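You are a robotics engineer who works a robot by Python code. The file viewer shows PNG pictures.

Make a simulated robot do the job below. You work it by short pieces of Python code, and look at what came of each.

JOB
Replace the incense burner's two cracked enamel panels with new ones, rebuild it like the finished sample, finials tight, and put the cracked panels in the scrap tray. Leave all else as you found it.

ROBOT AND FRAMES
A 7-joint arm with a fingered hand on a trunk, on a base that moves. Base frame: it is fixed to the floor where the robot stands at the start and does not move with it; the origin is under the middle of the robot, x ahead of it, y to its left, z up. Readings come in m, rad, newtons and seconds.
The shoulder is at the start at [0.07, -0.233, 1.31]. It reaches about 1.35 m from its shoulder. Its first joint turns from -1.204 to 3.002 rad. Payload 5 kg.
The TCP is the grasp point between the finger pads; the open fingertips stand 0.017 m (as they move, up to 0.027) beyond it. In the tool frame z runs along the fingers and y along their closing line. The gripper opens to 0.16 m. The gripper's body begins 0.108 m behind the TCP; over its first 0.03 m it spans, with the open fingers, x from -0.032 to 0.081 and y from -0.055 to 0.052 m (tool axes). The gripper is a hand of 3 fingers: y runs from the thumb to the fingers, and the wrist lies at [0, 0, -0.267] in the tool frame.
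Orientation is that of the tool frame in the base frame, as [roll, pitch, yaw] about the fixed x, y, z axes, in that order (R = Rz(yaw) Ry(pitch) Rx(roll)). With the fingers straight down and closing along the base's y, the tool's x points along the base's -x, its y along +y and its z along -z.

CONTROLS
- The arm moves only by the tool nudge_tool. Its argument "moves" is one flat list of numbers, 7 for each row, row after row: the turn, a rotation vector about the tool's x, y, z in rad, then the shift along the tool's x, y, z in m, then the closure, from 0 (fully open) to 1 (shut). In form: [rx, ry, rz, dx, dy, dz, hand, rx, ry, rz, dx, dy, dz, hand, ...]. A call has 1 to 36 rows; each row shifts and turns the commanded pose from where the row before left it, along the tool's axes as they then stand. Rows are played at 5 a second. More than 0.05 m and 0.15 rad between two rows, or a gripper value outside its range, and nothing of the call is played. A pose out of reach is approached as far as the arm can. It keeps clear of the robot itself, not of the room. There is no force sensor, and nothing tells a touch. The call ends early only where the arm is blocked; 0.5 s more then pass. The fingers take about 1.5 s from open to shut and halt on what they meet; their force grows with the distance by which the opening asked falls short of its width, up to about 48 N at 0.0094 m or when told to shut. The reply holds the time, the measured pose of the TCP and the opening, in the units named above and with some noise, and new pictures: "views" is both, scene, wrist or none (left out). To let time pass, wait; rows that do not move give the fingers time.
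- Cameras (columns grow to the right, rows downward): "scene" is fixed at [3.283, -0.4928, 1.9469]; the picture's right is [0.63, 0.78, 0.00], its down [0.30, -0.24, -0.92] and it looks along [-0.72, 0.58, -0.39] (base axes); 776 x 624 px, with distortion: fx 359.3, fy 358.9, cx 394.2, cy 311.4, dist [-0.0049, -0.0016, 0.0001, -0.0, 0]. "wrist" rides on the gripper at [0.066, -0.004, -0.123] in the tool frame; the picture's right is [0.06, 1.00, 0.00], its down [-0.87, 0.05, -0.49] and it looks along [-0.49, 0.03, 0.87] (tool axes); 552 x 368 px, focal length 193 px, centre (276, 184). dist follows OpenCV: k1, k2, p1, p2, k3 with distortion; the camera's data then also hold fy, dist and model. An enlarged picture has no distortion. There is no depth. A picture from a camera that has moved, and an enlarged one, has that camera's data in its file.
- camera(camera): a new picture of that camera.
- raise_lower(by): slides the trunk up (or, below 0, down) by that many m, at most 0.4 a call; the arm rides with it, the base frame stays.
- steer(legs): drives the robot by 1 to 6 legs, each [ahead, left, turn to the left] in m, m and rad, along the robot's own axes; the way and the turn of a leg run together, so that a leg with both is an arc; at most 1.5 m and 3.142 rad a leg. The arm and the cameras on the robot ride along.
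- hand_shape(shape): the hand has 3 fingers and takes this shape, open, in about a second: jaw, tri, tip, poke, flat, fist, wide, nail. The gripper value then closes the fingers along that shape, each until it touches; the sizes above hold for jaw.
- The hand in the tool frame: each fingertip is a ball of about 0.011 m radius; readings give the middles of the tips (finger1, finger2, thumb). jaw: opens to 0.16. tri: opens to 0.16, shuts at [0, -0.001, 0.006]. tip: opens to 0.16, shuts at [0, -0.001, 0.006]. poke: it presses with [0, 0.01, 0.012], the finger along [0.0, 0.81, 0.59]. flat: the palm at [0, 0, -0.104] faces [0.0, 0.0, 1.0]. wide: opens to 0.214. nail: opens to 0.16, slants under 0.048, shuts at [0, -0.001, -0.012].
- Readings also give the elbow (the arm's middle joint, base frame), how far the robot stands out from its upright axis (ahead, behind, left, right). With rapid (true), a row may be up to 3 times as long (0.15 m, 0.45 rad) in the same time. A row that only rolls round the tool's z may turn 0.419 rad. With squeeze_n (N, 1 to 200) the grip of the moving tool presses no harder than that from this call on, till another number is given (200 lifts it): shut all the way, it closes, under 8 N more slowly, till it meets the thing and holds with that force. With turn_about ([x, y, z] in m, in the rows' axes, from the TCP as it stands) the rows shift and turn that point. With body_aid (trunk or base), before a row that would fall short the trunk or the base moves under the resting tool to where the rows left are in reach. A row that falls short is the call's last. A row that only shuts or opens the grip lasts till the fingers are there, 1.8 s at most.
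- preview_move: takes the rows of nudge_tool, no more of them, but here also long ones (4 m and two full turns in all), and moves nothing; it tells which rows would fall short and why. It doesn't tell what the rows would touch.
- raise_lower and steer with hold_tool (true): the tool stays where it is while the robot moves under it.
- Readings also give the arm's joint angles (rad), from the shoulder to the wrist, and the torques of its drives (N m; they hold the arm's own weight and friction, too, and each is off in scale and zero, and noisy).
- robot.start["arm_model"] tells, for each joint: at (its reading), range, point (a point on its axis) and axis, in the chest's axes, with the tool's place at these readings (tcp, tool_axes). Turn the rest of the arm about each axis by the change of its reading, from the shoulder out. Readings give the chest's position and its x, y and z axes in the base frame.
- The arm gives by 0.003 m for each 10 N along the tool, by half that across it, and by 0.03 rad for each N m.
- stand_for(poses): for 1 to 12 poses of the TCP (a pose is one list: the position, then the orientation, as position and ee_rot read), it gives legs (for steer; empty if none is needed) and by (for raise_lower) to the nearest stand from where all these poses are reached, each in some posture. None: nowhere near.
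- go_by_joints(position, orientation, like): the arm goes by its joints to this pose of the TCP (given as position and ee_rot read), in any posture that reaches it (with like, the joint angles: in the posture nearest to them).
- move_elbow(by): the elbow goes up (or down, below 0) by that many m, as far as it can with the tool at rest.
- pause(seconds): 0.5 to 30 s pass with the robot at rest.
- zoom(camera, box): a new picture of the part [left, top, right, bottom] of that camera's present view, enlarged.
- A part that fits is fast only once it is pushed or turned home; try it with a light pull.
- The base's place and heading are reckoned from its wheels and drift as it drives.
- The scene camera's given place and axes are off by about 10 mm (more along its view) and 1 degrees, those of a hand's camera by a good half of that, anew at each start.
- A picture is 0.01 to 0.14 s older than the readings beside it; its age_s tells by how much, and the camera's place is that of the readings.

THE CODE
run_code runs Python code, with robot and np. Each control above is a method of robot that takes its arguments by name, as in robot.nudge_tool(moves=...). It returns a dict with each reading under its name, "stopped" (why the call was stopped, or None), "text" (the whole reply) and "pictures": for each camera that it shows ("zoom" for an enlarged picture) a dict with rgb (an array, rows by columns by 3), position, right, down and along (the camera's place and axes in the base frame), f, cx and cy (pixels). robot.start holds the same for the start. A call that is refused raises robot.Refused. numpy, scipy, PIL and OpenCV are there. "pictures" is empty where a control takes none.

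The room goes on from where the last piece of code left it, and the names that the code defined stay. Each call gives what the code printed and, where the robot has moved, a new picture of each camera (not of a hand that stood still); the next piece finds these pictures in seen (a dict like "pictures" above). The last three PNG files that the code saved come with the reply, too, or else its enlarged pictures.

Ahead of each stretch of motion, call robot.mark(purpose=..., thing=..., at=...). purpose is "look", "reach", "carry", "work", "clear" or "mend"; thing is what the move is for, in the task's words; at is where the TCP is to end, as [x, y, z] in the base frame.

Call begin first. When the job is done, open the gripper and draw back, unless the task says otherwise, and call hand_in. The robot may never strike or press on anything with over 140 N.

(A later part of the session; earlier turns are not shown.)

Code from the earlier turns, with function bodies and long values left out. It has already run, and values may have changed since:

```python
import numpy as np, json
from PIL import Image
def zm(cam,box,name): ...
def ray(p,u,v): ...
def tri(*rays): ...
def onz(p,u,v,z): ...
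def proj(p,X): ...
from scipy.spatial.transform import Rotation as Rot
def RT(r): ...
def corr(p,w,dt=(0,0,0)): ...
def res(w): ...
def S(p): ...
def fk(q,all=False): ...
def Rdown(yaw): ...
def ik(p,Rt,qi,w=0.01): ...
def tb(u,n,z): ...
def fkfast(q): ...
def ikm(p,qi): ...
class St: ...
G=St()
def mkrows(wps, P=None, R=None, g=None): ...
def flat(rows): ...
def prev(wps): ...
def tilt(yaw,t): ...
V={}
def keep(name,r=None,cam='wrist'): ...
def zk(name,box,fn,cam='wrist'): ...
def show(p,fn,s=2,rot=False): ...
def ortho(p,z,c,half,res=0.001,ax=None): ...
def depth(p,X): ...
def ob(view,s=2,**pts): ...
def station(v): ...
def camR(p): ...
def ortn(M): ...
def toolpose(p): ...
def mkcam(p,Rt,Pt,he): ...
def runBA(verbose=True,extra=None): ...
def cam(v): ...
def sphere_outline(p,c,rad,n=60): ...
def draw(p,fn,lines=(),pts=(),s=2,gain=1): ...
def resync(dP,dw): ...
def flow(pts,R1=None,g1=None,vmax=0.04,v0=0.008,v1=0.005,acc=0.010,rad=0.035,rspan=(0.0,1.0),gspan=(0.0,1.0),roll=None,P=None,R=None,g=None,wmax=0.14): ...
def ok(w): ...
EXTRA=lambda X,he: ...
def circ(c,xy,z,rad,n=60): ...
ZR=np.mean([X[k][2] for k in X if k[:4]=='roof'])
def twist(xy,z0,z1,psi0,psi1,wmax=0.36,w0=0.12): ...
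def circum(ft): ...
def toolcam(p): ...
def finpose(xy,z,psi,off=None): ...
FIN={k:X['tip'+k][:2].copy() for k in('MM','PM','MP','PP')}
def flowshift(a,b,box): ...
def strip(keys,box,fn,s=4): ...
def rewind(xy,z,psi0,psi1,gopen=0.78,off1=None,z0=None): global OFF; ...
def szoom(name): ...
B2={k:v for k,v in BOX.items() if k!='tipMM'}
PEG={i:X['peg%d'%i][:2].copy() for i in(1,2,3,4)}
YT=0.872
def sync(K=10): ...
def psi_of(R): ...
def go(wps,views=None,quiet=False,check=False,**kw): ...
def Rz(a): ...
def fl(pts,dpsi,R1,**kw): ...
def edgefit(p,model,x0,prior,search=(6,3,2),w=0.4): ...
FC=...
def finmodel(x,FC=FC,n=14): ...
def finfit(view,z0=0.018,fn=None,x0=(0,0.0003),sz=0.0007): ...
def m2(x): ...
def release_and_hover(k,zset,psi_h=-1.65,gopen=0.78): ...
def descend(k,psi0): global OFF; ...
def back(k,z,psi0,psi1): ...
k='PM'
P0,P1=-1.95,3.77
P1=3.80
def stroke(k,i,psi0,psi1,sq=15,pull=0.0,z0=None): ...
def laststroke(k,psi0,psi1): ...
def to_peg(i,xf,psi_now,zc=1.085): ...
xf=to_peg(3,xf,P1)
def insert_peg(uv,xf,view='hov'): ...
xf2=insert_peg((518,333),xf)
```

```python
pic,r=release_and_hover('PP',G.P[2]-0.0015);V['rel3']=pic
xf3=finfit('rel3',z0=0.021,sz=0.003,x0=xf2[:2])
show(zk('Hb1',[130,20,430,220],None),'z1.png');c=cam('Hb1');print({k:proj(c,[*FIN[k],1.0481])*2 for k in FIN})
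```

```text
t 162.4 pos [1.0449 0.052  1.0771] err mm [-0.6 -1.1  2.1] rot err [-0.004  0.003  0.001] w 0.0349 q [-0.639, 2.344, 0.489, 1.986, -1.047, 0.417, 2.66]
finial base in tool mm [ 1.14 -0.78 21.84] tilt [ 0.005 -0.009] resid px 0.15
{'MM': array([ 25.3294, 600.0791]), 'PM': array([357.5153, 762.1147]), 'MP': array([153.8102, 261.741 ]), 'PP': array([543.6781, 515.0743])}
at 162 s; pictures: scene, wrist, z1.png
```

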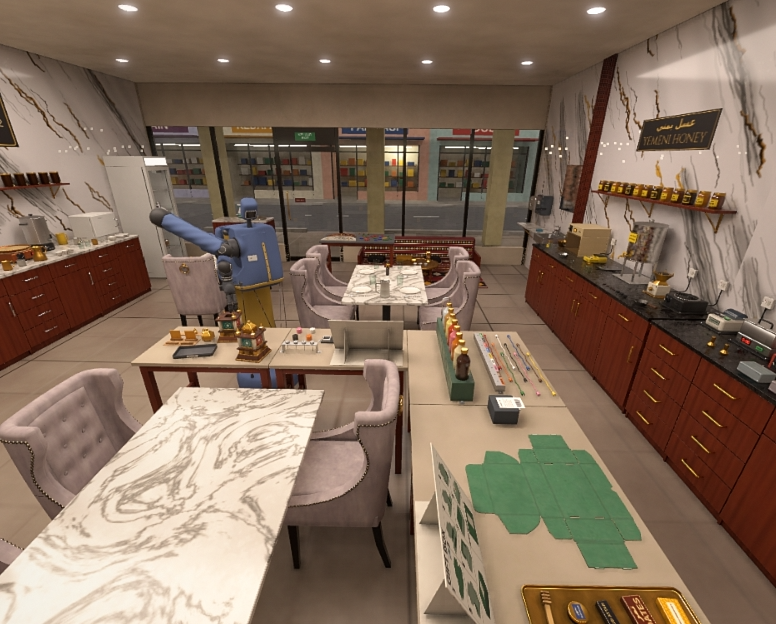

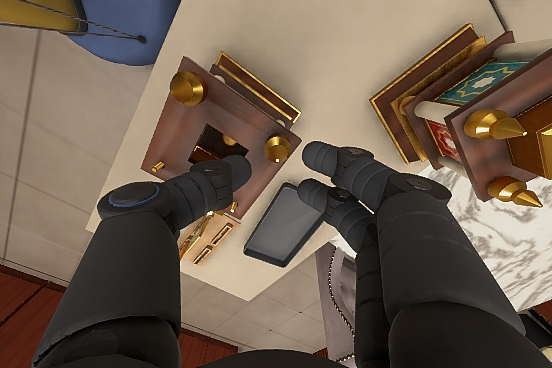

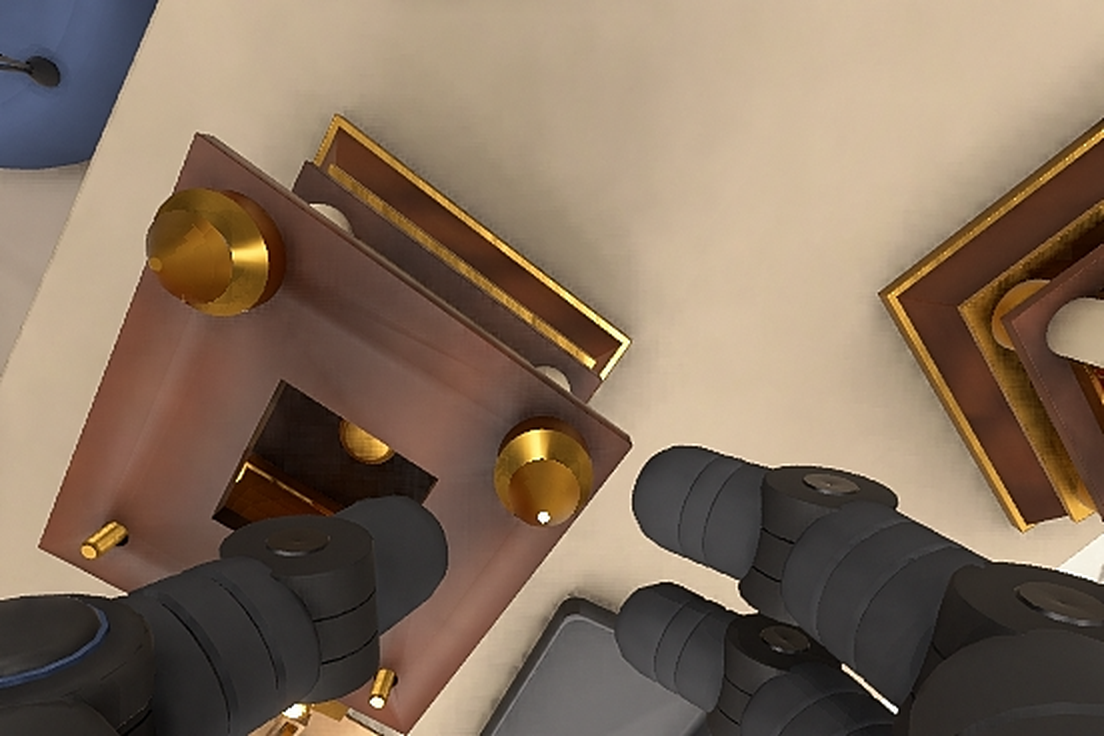

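```python
ZG=1.0232
def unscrew(k,P0,P1,risebox):
    descend(k,P0);szoom('S_a0')
    robot.mark(purpose='work',thing='finial',at=[*FIN[k],ZG+0.006])
    for i in range(4):
        z=stroke(k,i,P0,P1,sq=16 if i==0 else 10);r=back(k,z,P0,P1);szoom('S_a%d'%(i+1))
        zk('tmp',[206,100,356,200],None);x=finfit('tmp',z0=0.018,sz=0.002)
        rise=(toolpose(V['tmp'])[1][2]-x[2]-ZR)*1000
        mv=[tuple(float(a) for a in (flowshift(V['S_z1'],V['S_a%d'%(i+1)],B2[b]) or (99,99))[:2]) for b in('foot','deckR')]
        print('  rise mm',round(rise,1),'px',flowshift(V['S_a%d'%i],V['S_a%d'%(i+1)],risebox),'burner',mv,r['joint angles'][6])
        if np.abs(mv).max()>4 or rise<0.9*(i+1)-2: print('CHECK');return None
    x0,y0,x1,y1=risebox
    strip(['S_a0','S_a1','S_a2','S_a3','S_a4'],(x0-22,y0-45,x1+22,y1+45),'z2.png')
    return laststroke(k,P0,P1)
k='PP';P0,P1=-1.86,3.89
xf=unscrew(k,P0,P1,(432,285,455,320))
```

```text
t 163.7 pos [1.0442 0.0529 1.0248] err mm [-1.6 -0.4  1.6] rot err [ 0.001 -0.003  0.003] w 0.0349 q [-0.724, 2.325, 0.499, 1.991, -1.011, 0.337, 2.878]
stroke 0 t 169.3 err [-2.3 -0.4 -0.7] q7 -2.827 centre [0.7 1.1] [1.2 0.7] 17.5 tq [38.93, 21.01, 13.4, -9.91, 0.12, -1.46, 0.14]
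finial base in tool mm [ 0.83  0.48 18.29] tilt [-0.004 -0.009] resid px 0.24
  rise mm 1.2 px (np.float64(-1.66), np.float64(-1.82), 0.99) burner [(0.78, 0.18), (-0.13, -0.21)] 2.836
stroke 1 t 179.8 err [-0.4 -0.9  1.3] q7 -2.84 centre [ 1.1 -1. ] [ 0.7 -0.7] 21.4 tq [36.54, 21.73, 13.81, -5.99, 0.8, -0.06, 0.19]
finial base in tool mm [-0.56  0.87 19.09] tilt [-0.003 -0.007] resid px 0.19
  rise mm 2.4 px (np.float64(1.6), np.float64(-2.3), 0.93) burner [(0.73, 0.19), (-0.14, -0.21)] 2.829
stroke 2 t 191.7 err [-0.7 -1.   2.6] q7 -2.833 centre [-0.1  0. ] [ 0.9 -0.4] 21.4 tq [36.38, 20.93, 13.56, -6.57, 0.39, -0.21, 0.23]
finial base in tool mm [ 0.03  0.34 20.28] tilt [-0.005 -0.007] resid px 0.18
  rise mm 3.0 px (np.float64(-2.04), np.float64(-1.83), 0.98) burner [(0.68, 0.21), (-0.17, -0.21)] 2.834
stroke 3 t 202.3 err [-0.8 -1.4  3.5] q7 -2.824 centre [ 0.5 -0.7] [ 1.  -0.8] 21.4 tq [34.79, 21.05, 12.17, -6.18, 0.05, 0.11, 0.08]
finial base in tool mm [ 0.66  0.29 20.43] tilt [-0.005 -0.007] resid px 0.19
  rise mm 4.2 px (np.float64(-1.72), np.float64(-1.93), 0.98) burner [(0.62, 0.22), (-0.19, -0.24)] 2.833
stroke 4 t 212.8 err [-0.7 -1.8  1.7] q7 -2.841 centre [ 1.4 -1.1] [ 0.7 -0.8] 21.8 tq [37.42, 21.35, 11.15, -5.98, 0.05, -0.3, 0.3]
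finial base in tool mm [ 0.47  0.57 20.54] tilt [-0.005 -0.017] resid px 0.18
hand z 1.032 1.0325911689903755 cmd 1.030275704613892 finial base above plate mm 6.501724101276363
at 213 s; pictures: scene, wrist, z2.png, z0.png, z1.png
```

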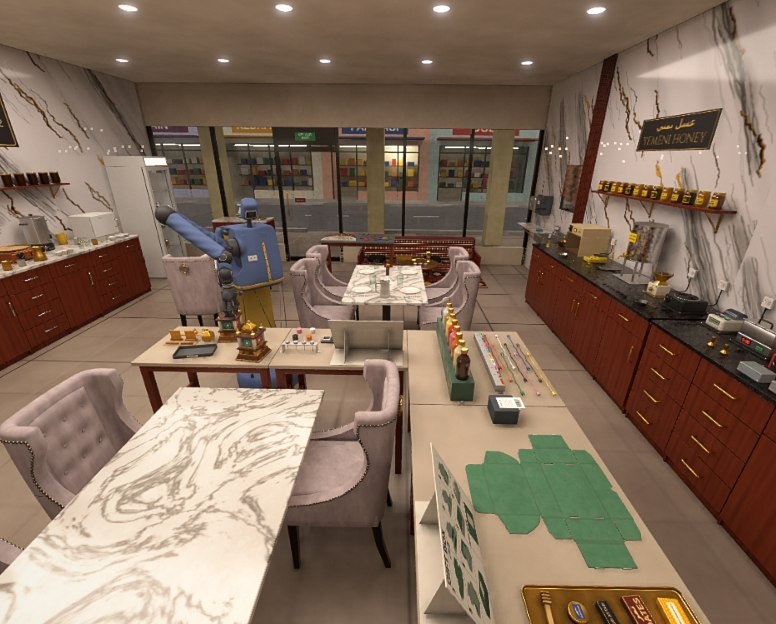

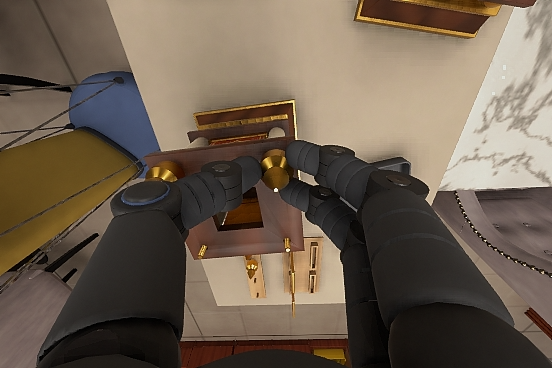

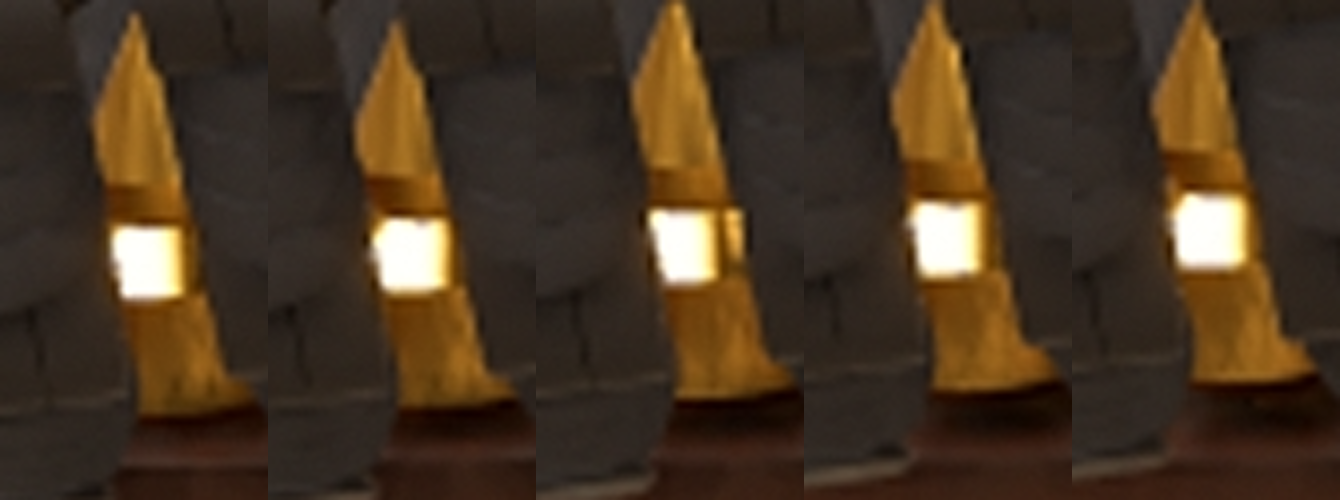

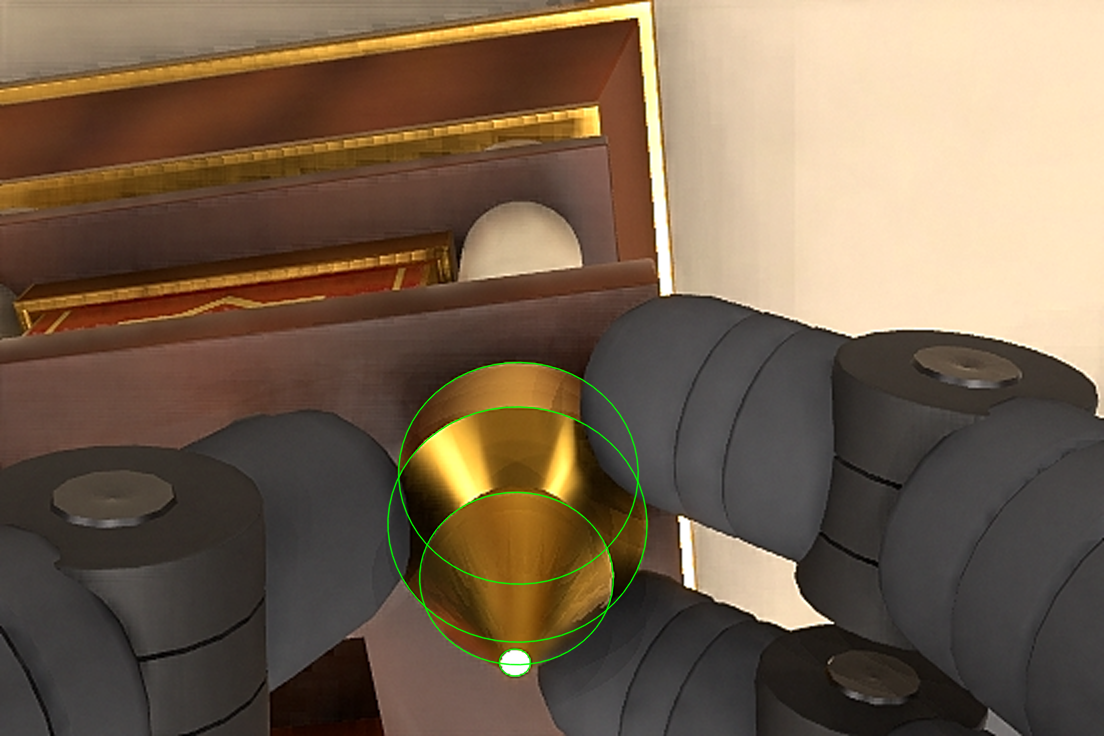

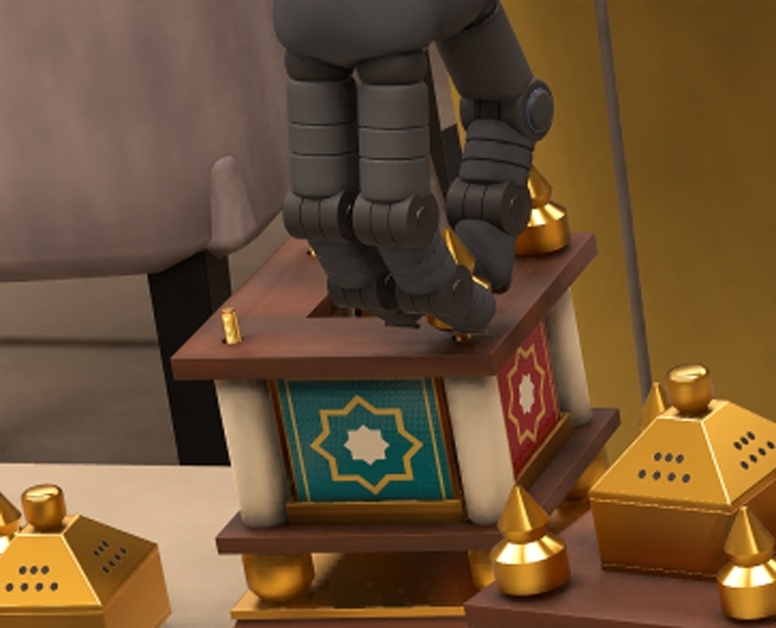

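```python
xf=to_peg(2,xf,P1,zc=1.09)
```

```text
t 217.2 pos [ 0.754  -0.1916  0.9403] err mm [ 1.1 -4.2  3.9] rot err [0.002 0.001 0.005] w 0.0158 q [0.307, 2.018, -0.731, 2.26, -1.011, 0.093, -0.337]
finial base in tool mm [ 0.6   0.95 20.59] tilt [-0.011 -0.012] resid px 0.18
predicted peg [545.4634 328.4058]
at 217 s; pictures: scene, wrist, z0.png, z1.png
```

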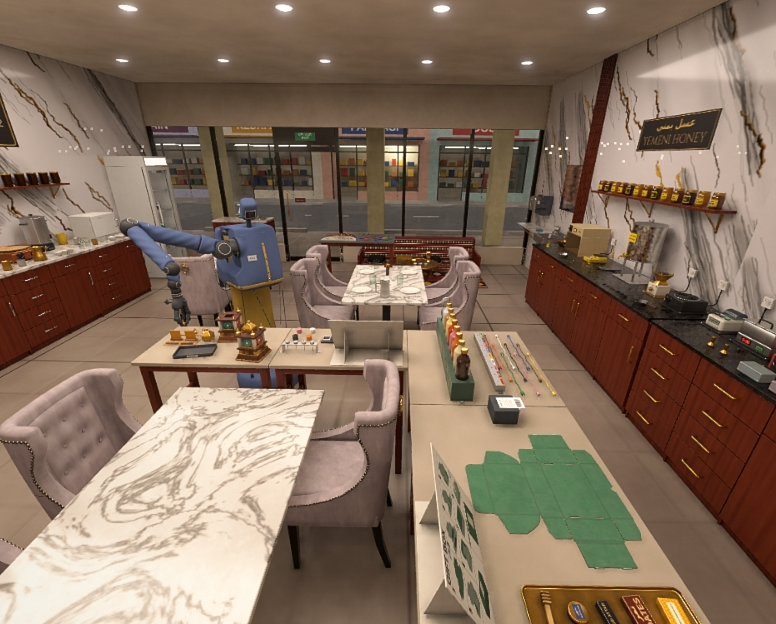

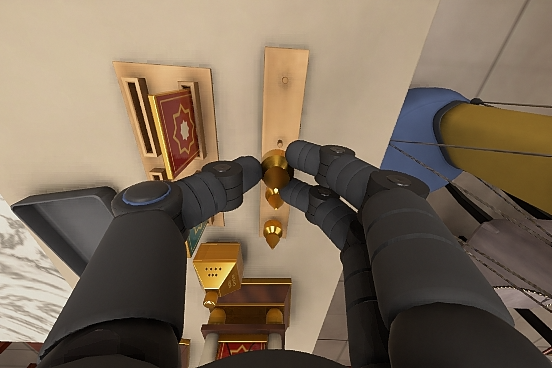

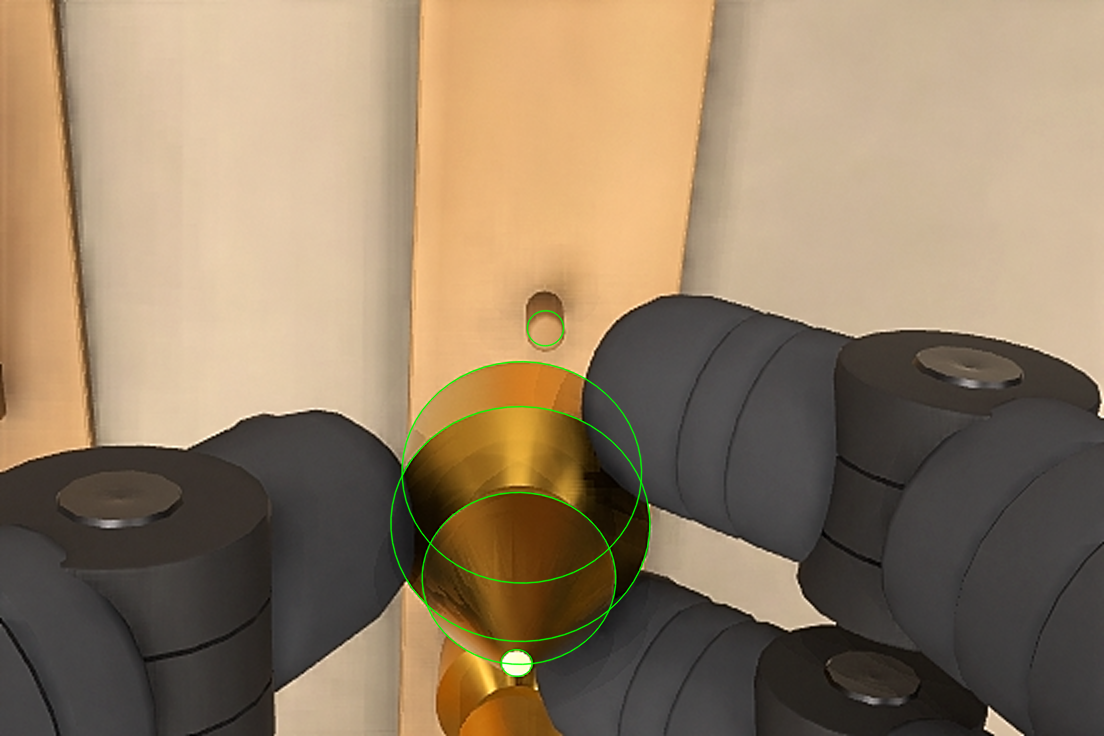

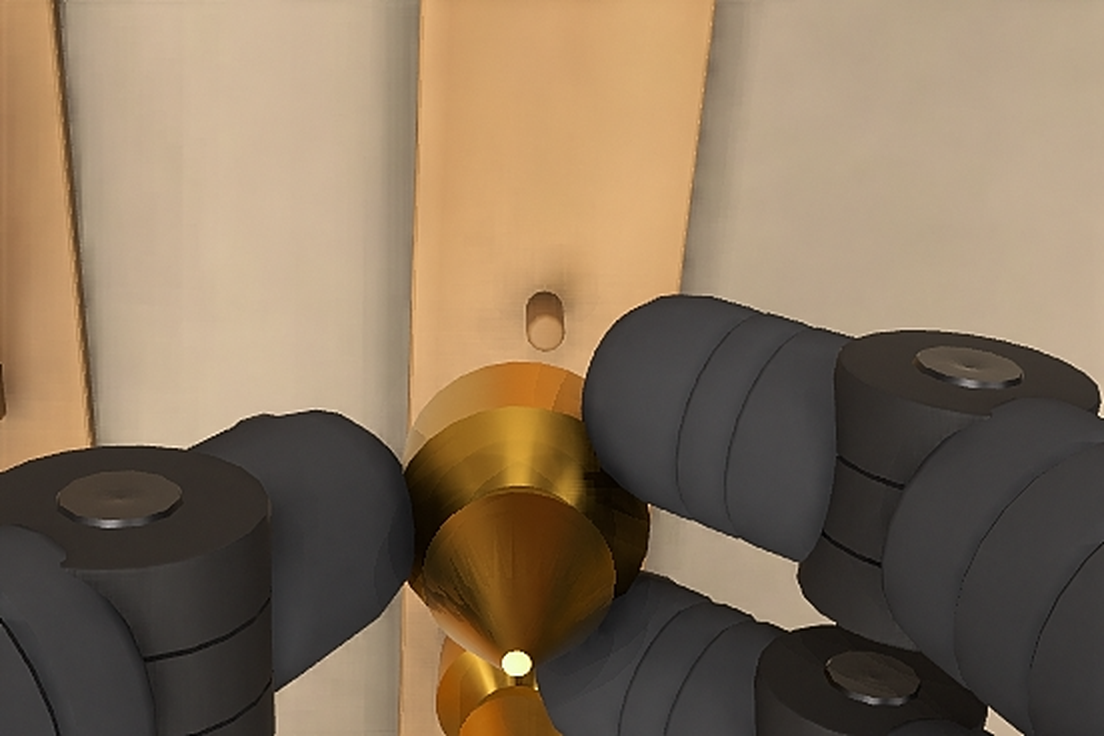

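```python
r=robot.pause(seconds=0.5);G.last=r;print(r['position'],G.P,r['trunk travel left (down, up)'],r['chest position'],r['robot x, y, heading'])
Rold=G.R.copy();sync();print(Rot.from_matrix(G.R@Rold.T).as_rotvec())
zk('hov',[206,100,356,200],None);show(V['hov'],'z1.png')
```

```text
[0.7542, -0.1917, 0.9402] [ 0.7529 -0.1874  0.9364] [-0.699, 0.241] [0.3416, 0.4295, 1.3088] [0.3355, 0.44, 0.059]
sync rms mm 0.25 P [ 0.7541 -0.1915  0.9393] vs reading [-0.1431  0.1602 -0.9185] [-0.0015 -0.0003  0.0038] vs track [ 1.1805 -4.1092  2.8393] tips [ 0.015   0.0159  0.0058 -0.015   0.0139  0.006  -0.0001 -0.021   0.0039]
[0.0003 0.0003 0.0084]
at 218 s; pictures: scene, wrist, z1.png
```

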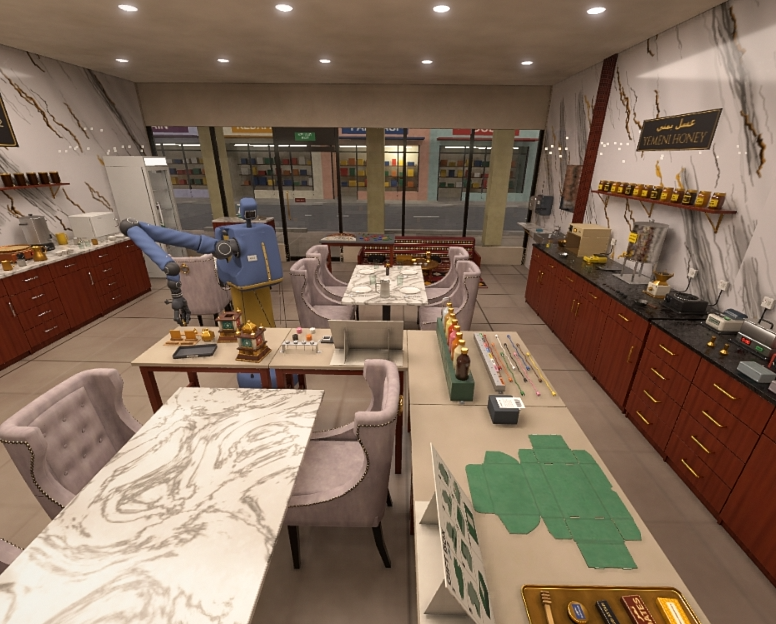

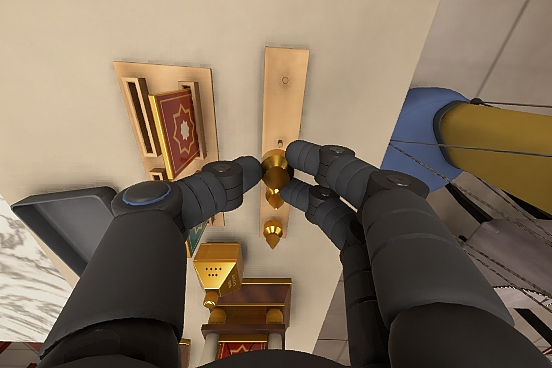

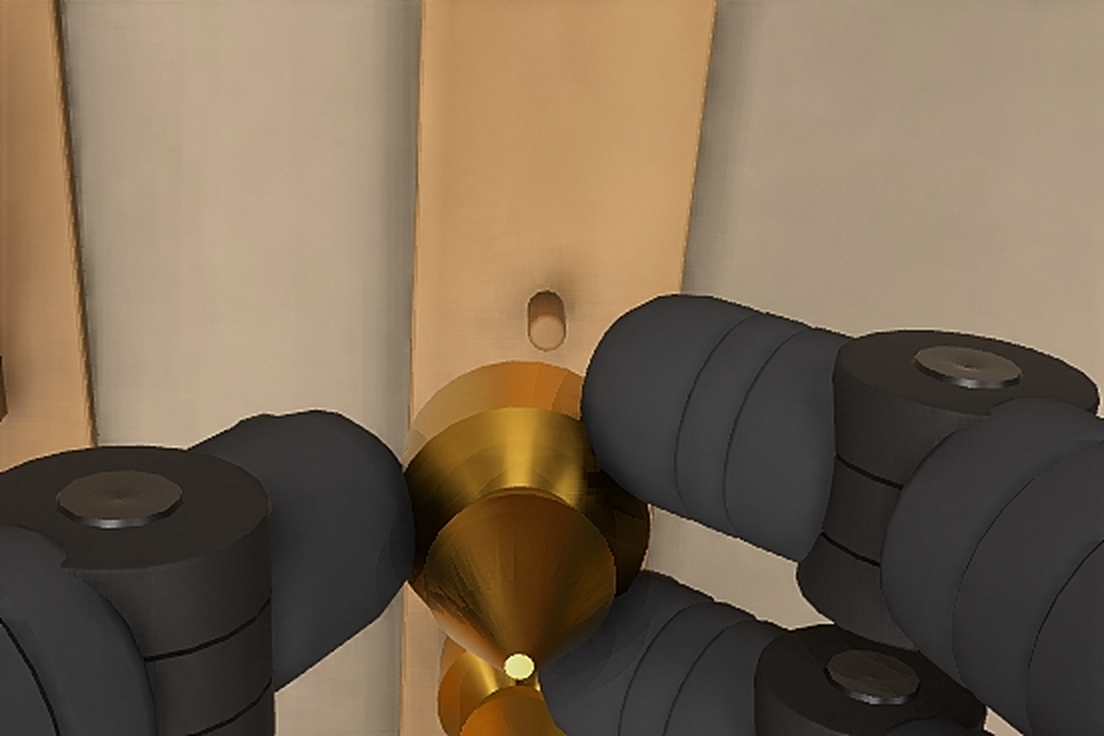

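```python
xf=finfit('hov',z0=xf[2],sz=0.001,x0=xf[:2]);ZG=1.0236
xf2=insert_peg((547,331),xf)
```

```text
finial base in tool mm [ 0.77  0.82 20.62] tilt [-0.002 -0.   ] resid px 0.17
correction mm [-1.3  4.5]
t 219.4 pos [ 0.7541 -0.1878  0.8785] err mm [ 1.4 -0.8  0.6] rot err [ 0.002  0.    -0.003] w 0.0159 q [0.265, 1.932, -0.782, 2.234, -0.974, -0.012, -0.351]
finial base in tool mm [ 0.77  0.84 20.63] tilt [-0.003 -0.001] resid px 0.15
[10.94, 42.72, 12.29, 1.43, -0.06, -0.31, 0.12]
at 219 s; pictures: scene, wrist, z0.png
```

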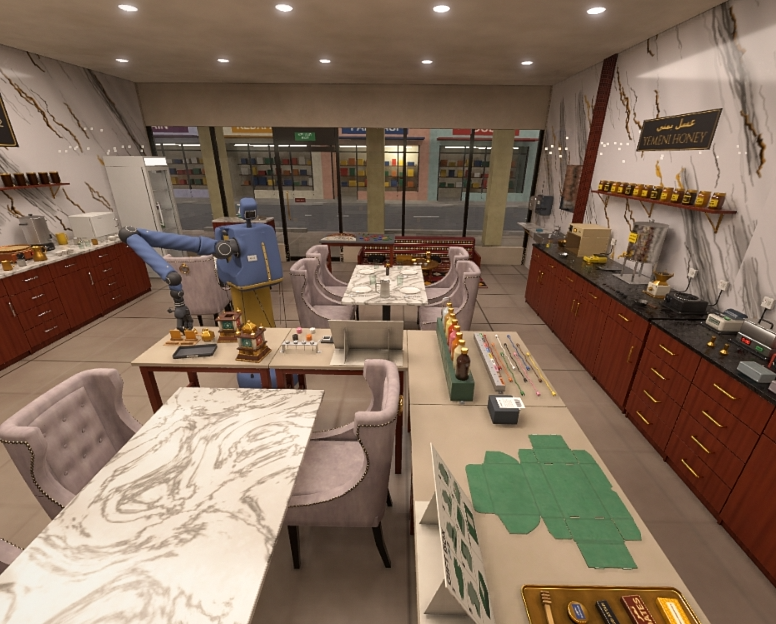

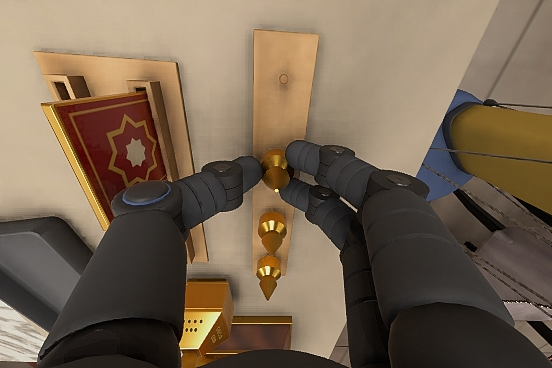

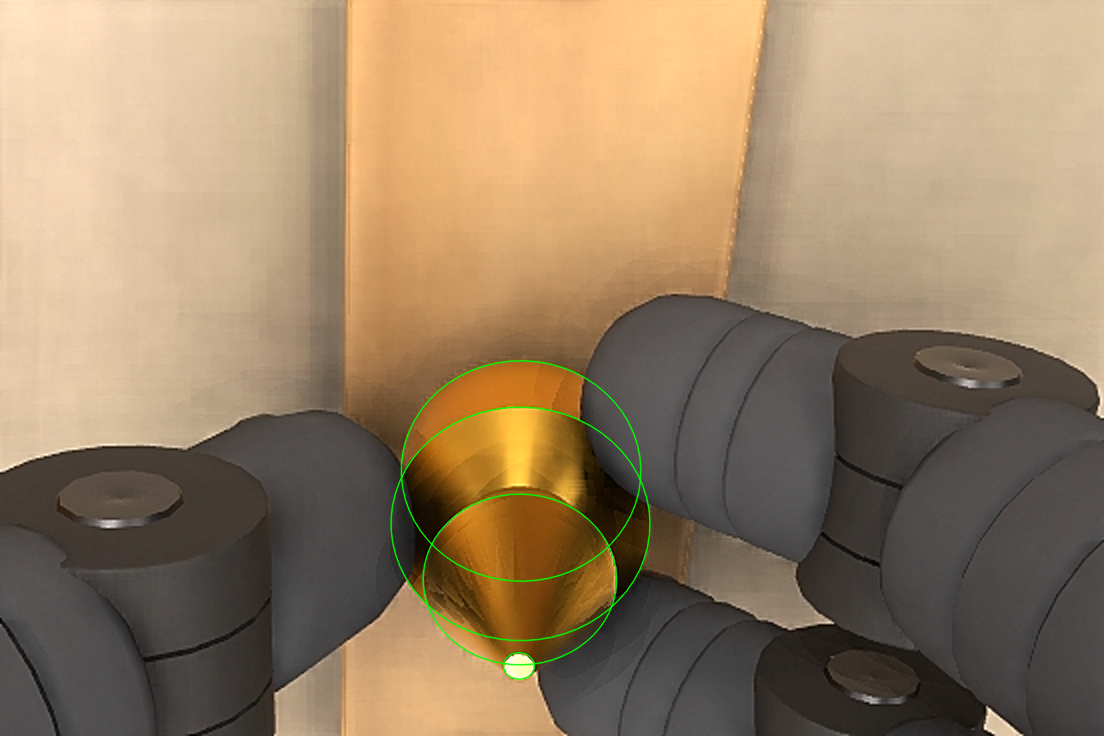

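```python
pic,r=release_and_hover('MP',G.P[2]-0.0012);V['rel2']=pic
xf3=finfit('rel2',z0=0.021,sz=0.003,x0=xf2[:2]);sync()
show(zk('Hc1',[130,60,430,260],None),'z1.png');c=cam('Hc1');print({k:proj(c,[*FIN[k],1.0481])*2 for k in FIN})
```

```text
t 225.2 pos [0.9712 0.1061 1.0756] err mm [ 0.7 -0.5  0.6] rot err [0.001 0.003 0.001] w 0.036 q [-0.59, 2.337, 0.518, 2.183, -1.026, 0.372, 2.84]
finial base in tool mm [ 0.91  0.8  21.66] tilt [ 0.004 -0.009] resid px 0.16
sync rms mm 0.27 P [0.9707 0.1068 1.075 ] vs reading [-0.5303  0.6509 -0.6057] [-0.0011 -0.0021 -0.0014] vs track [ 0.1896  0.1139 -0.0057] tips [ 0.015   0.0278  0.0059 -0.0148  0.028   0.0059 -0.     -0.0298  0.005 ]
{'MM': array([354.5502, 620.3104]), 'PM': array([612.3366, 745.6874]), 'MP': array([539.8725, 373.1925]), 'PP': array([824.581 , 557.1477])}
at 225 s; pictures: scene, wrist, z1.png
```

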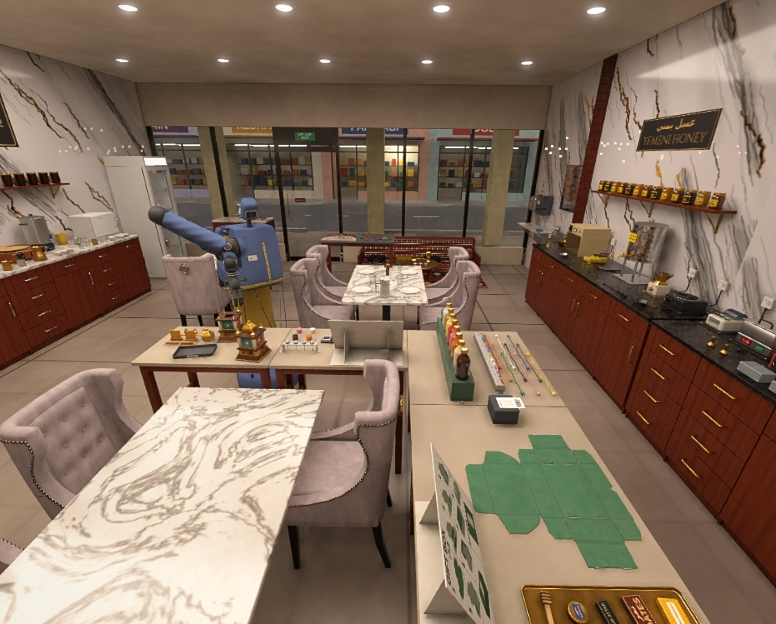

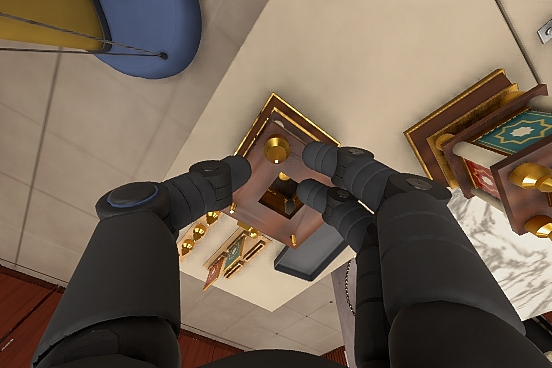

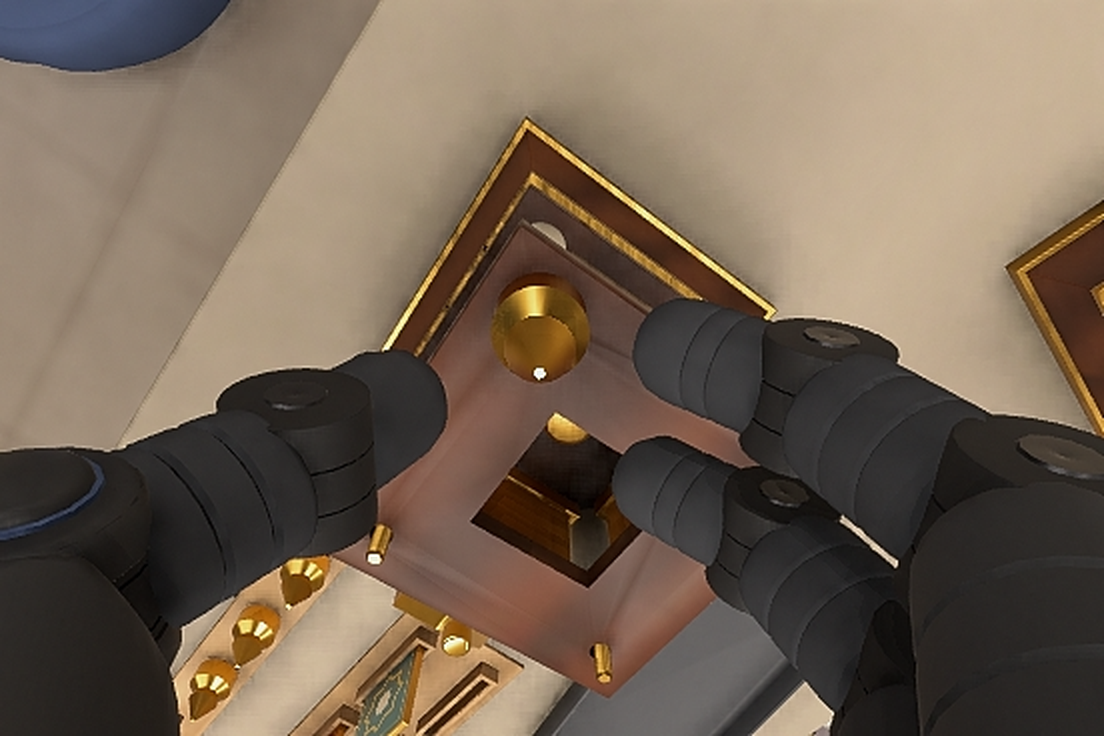

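```python
import io,contextlib
def qsync(K=6):
    P=G.P.copy()
    with contextlib.redirect_stdout(io.StringIO()): sync(K)
    return ((G.P-P)*1000).round(1)
def back(k,z,psi0,psi1):
    go([dict(g=0.78,n=1)],quiet=True);d=qsync();print('  drift',d)
    r=go(twist(FIN[k],z,z,psi1,psi0,wmax=0.43,w0=0.2),rapid=True,quiet=True);return r
k='MP';P0,P1=-1.66,4.07
p1,R1=finpose(FIN[k],ZG,P0);print(ok([dict(p=p1,R=R1,n=1)]+twist(FIN[k],ZG,ZG,P0,P1,wmax=0.38)))
B2['deckR']=(575,400,630,450)
xf=unscrew(k,P0,P1,(512,200,535,232))
```

```text
True
t 226.5 pos [0.9705 0.1068 1.0238] err mm [-0.2  0.2  0.2] rot err [-0.005 -0.001  0.001] w 0.0361 q [-0.674, 2.339, 0.503, 2.194, -0.979, 0.278, 2.862]
stroke 0 t 232.1 err [0.5 1.7 0.6] q7 -2.866 centre [-0.2 -0.3] [0.6 0.3] 18.5 tq [33.14, 19.35, 13.15, -2.95, -0.35, 0.45, 0.3]
  drift [-0.1  0.   0.5]
finial base in tool mm [-0.77  0.81 18.42] tilt [-0.001 -0.009] resid px 0.19
  rise mm 1.9 px (np.float64(-1.61), np.float64(-1.02), 0.94) burner [(0.64, 0.27), (-0.36, -0.39)] 2.833
stroke 1 t 242.8 err [-0.6  0.8  0.9] q7 -2.862 centre [-0.8 -0.1] [-0.4 -0.8] 21.7 tq [34.56, 20.32, 12.84, -3.94, -0.18, -0.07, 0.12]
  drift [ 0.3 -0.1  0.3]
finial base in tool mm [-0.79  1.02 18.57] tilt [-0.004 -0.006] resid px 0.17
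  rise mm 2.0 px (np.float64(0.06), np.float64(-1.69), 0.97) burner [(0.65, 0.27), (-0.34, -0.37)] 2.834
stroke 2 t 253.0 err [-1.8  0.  -0.5] q7 -2.854 centre [-0.6 -0.3] [-0.  -0.1] 21.9 tq [33.73, 19.15, 13.33, -5.51, -0.16, -0.01, 0.01]
  drift [ 0.  -0.1  0.4]
finial base in tool mm [-1.29  0.95 18.39] tilt [-0.002 -0.007] resid px 0.23
  rise mm 2.7 px (np.float64(0.06), np.float64(-1.28), 0.96) burner [(0.65, 0.28), (-0.34, -0.36)] 2.833
stroke 3 t 263.2 err [-0.  -0.3 -0.1] q7 -2.864 centre [-0.1 -0.2] [-0.6  0.2] 21.5 tq [33.69, 20.49, 13.1, -5.31, -0.43, -0.4, 0.19]
  drift [ 0.1 -0.3  0.4]
finial base in tool mm [-0.94  0.96 18.42] tilt [-0.003 -0.008] resid px 0.19
  rise mm 3.0 px (np.float64(-1.63), np.float64(-2.02), 0.94) burner [(0.66, 0.29), (-0.33, -0.36)] 2.827
stroke 4 t 273.9 err [-0.2 -0.5  0.6] q7 -2.857 centre [0.1 0.2] [0.9 0.2] 21.5 tq [32.71, 20.77, 12.54, -6.4, -0.13, -0.23, -0.01]
finial base in tool mm [-0.2   0.91 18.36] tilt [ 0.015 -0.007] resid px 0.18
hand z 1.0313 1.0322119509389398 cmd 1.0306597891195828 finial base above plate mm 8.30935263657584
at 274 s; pictures: scene, wrist, z2.png, z0.png, z1.png
```

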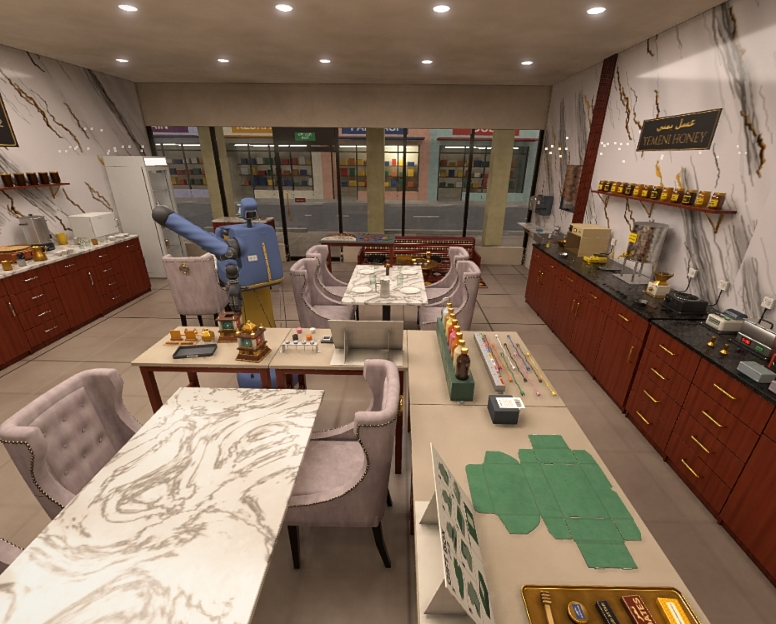

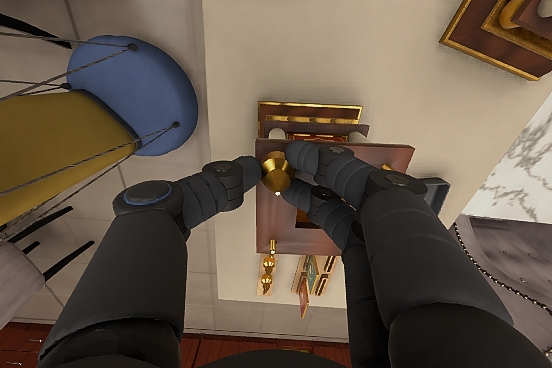

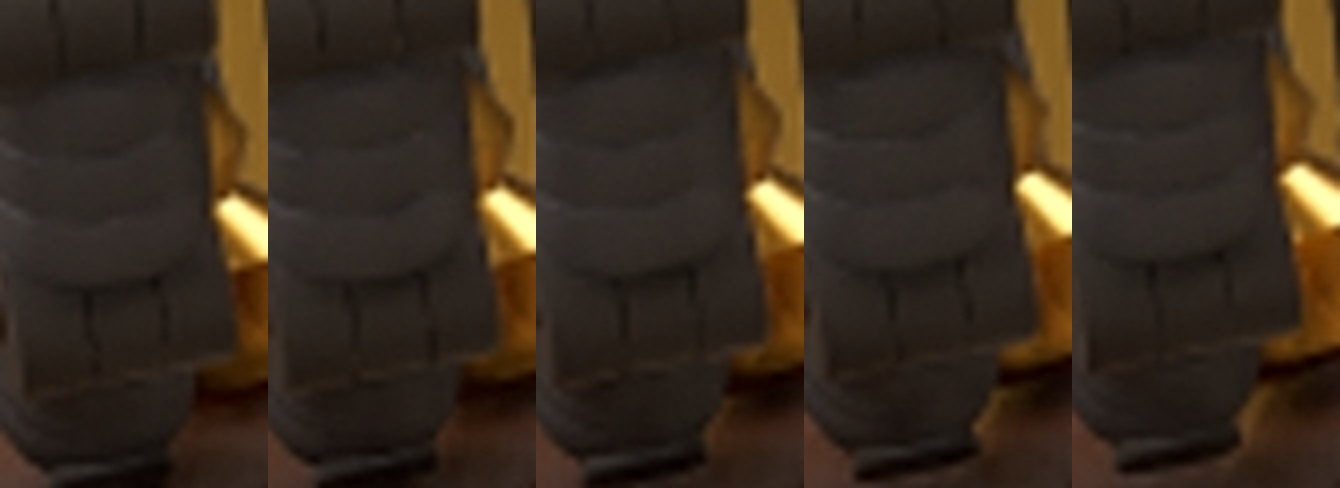

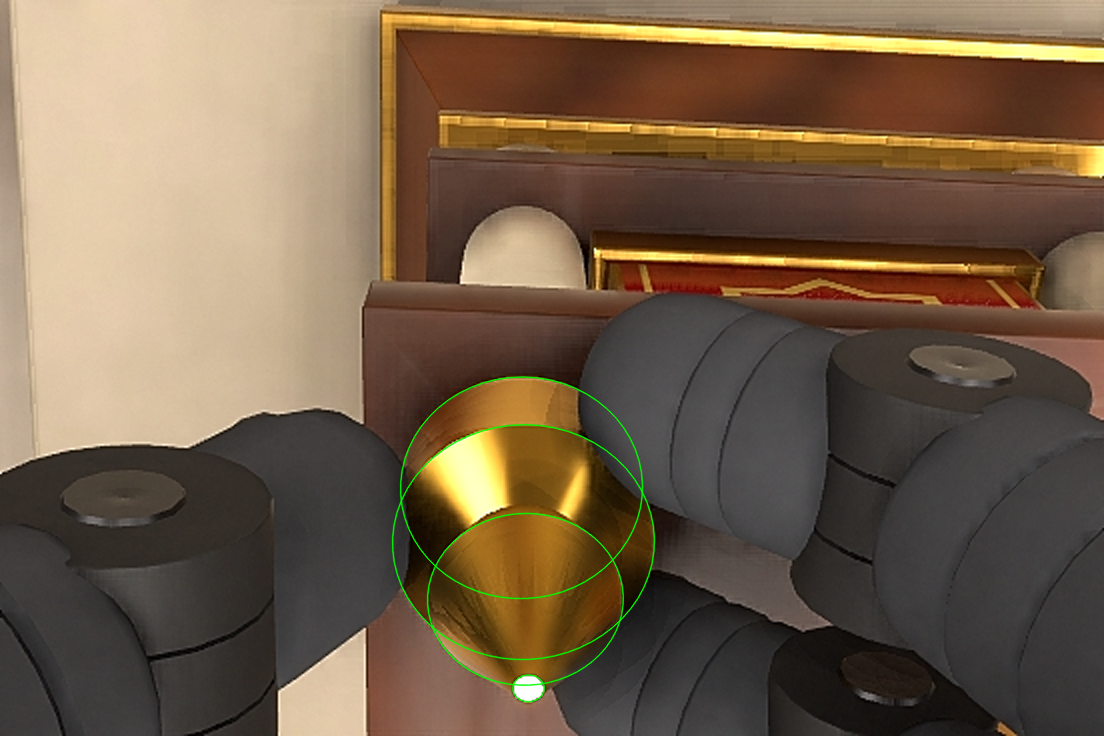

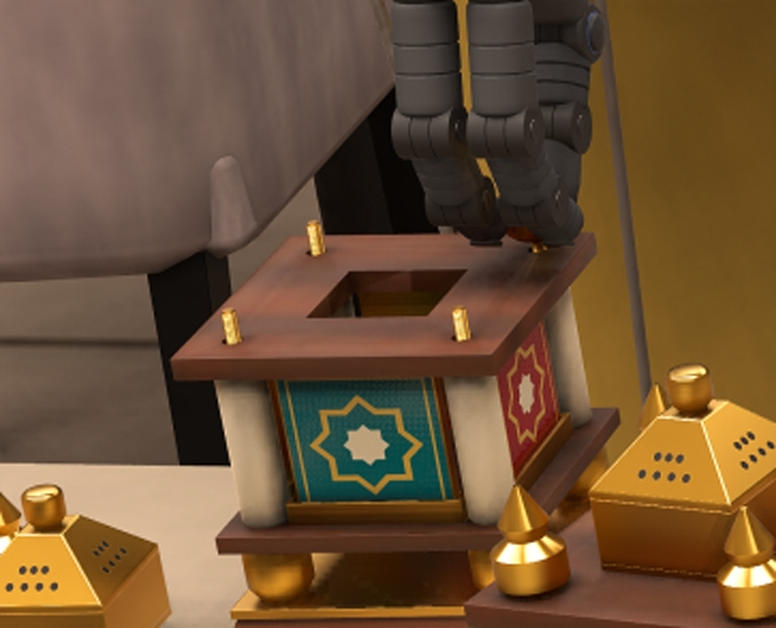

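```python
qsync();xf=to_peg(1,xf,P1,zc=1.09);print(qsync())
```

```text
t 278.6 pos [ 0.7133 -0.2329  0.9365] err mm [-0.3  1.2  2.2] rot err [-0.001 -0.001 -0.   ] w 0.015 q [0.489, 2.056, -0.953, 2.238, -0.997, 0.093, -0.454]
finial base in tool mm [-0.11  0.87 18.44] tilt [ 0.02  -0.003] resid px 0.16
predicted peg [520.1269 322.9484]
[0.1 0.  0.4]
at 279 s; pictures: scene, wrist, z0.png, z1.png
```

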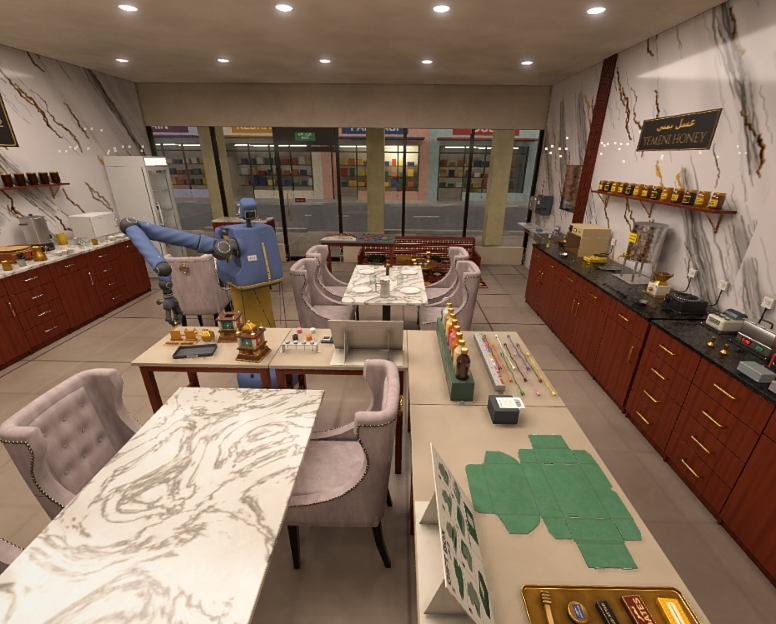

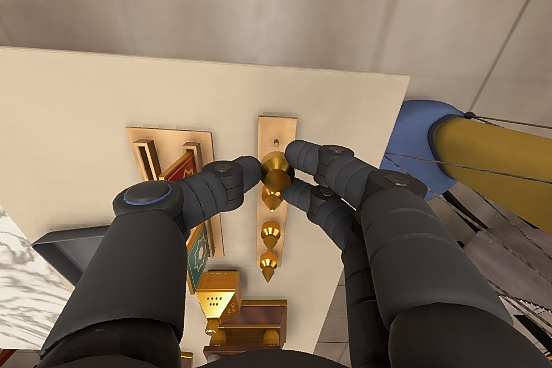

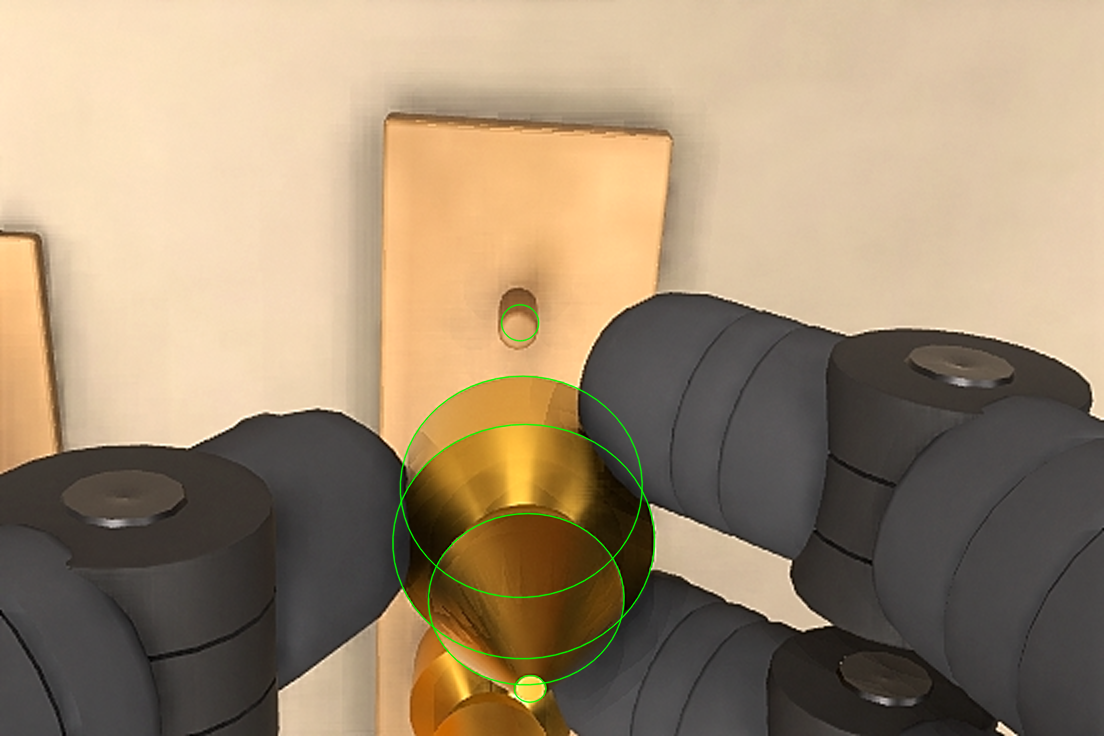

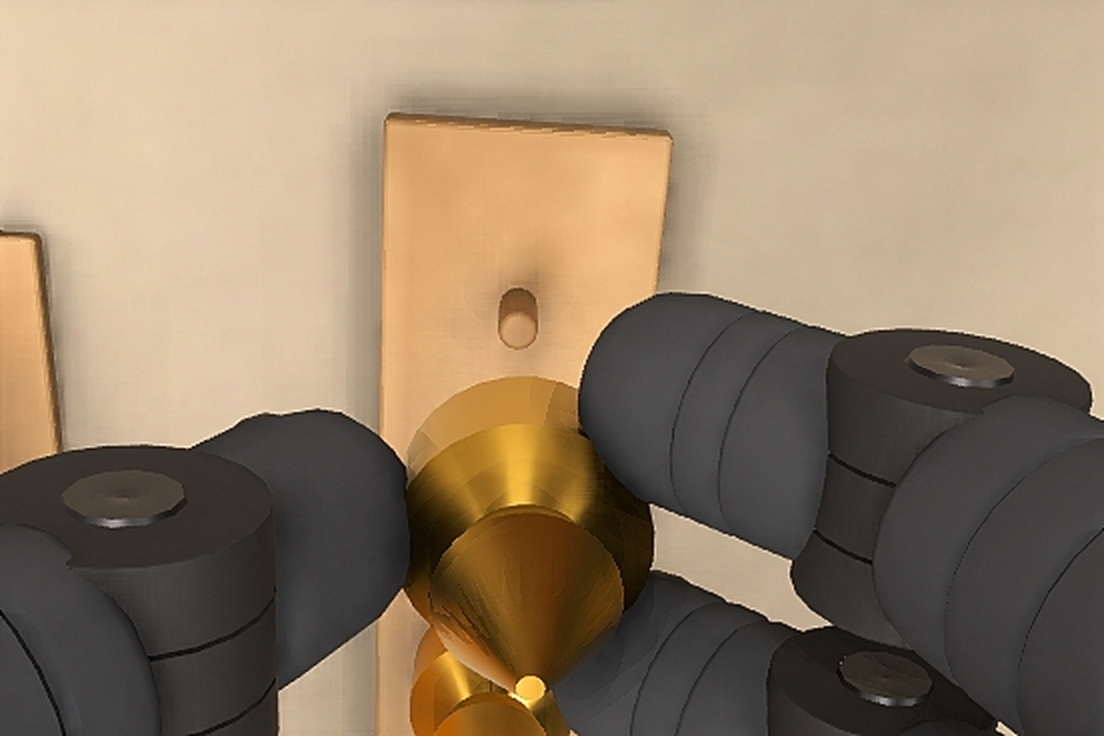

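```python
xf2=insert_peg((518,330),xf)
```

```text
correction mm [ 0.7 -0. ]
t 280.4 pos [ 0.714  -0.2342  0.8764] err mm [-0.4 -0.1  0.7] rot err [-0.001 -0.002  0.   ] w 0.015 q [0.457, 1.983, -1.021, 2.204, -0.939, 0.005, -0.471]
finial base in tool mm [-0.22  0.91 18.77] tilt [ 0.019 -0.004] resid px 0.15
[5.72, 39.8, 12.9, -1.09, -0.11, -0.21, 0.07]
at 280 s; pictures: scene, wrist, z0.png
```

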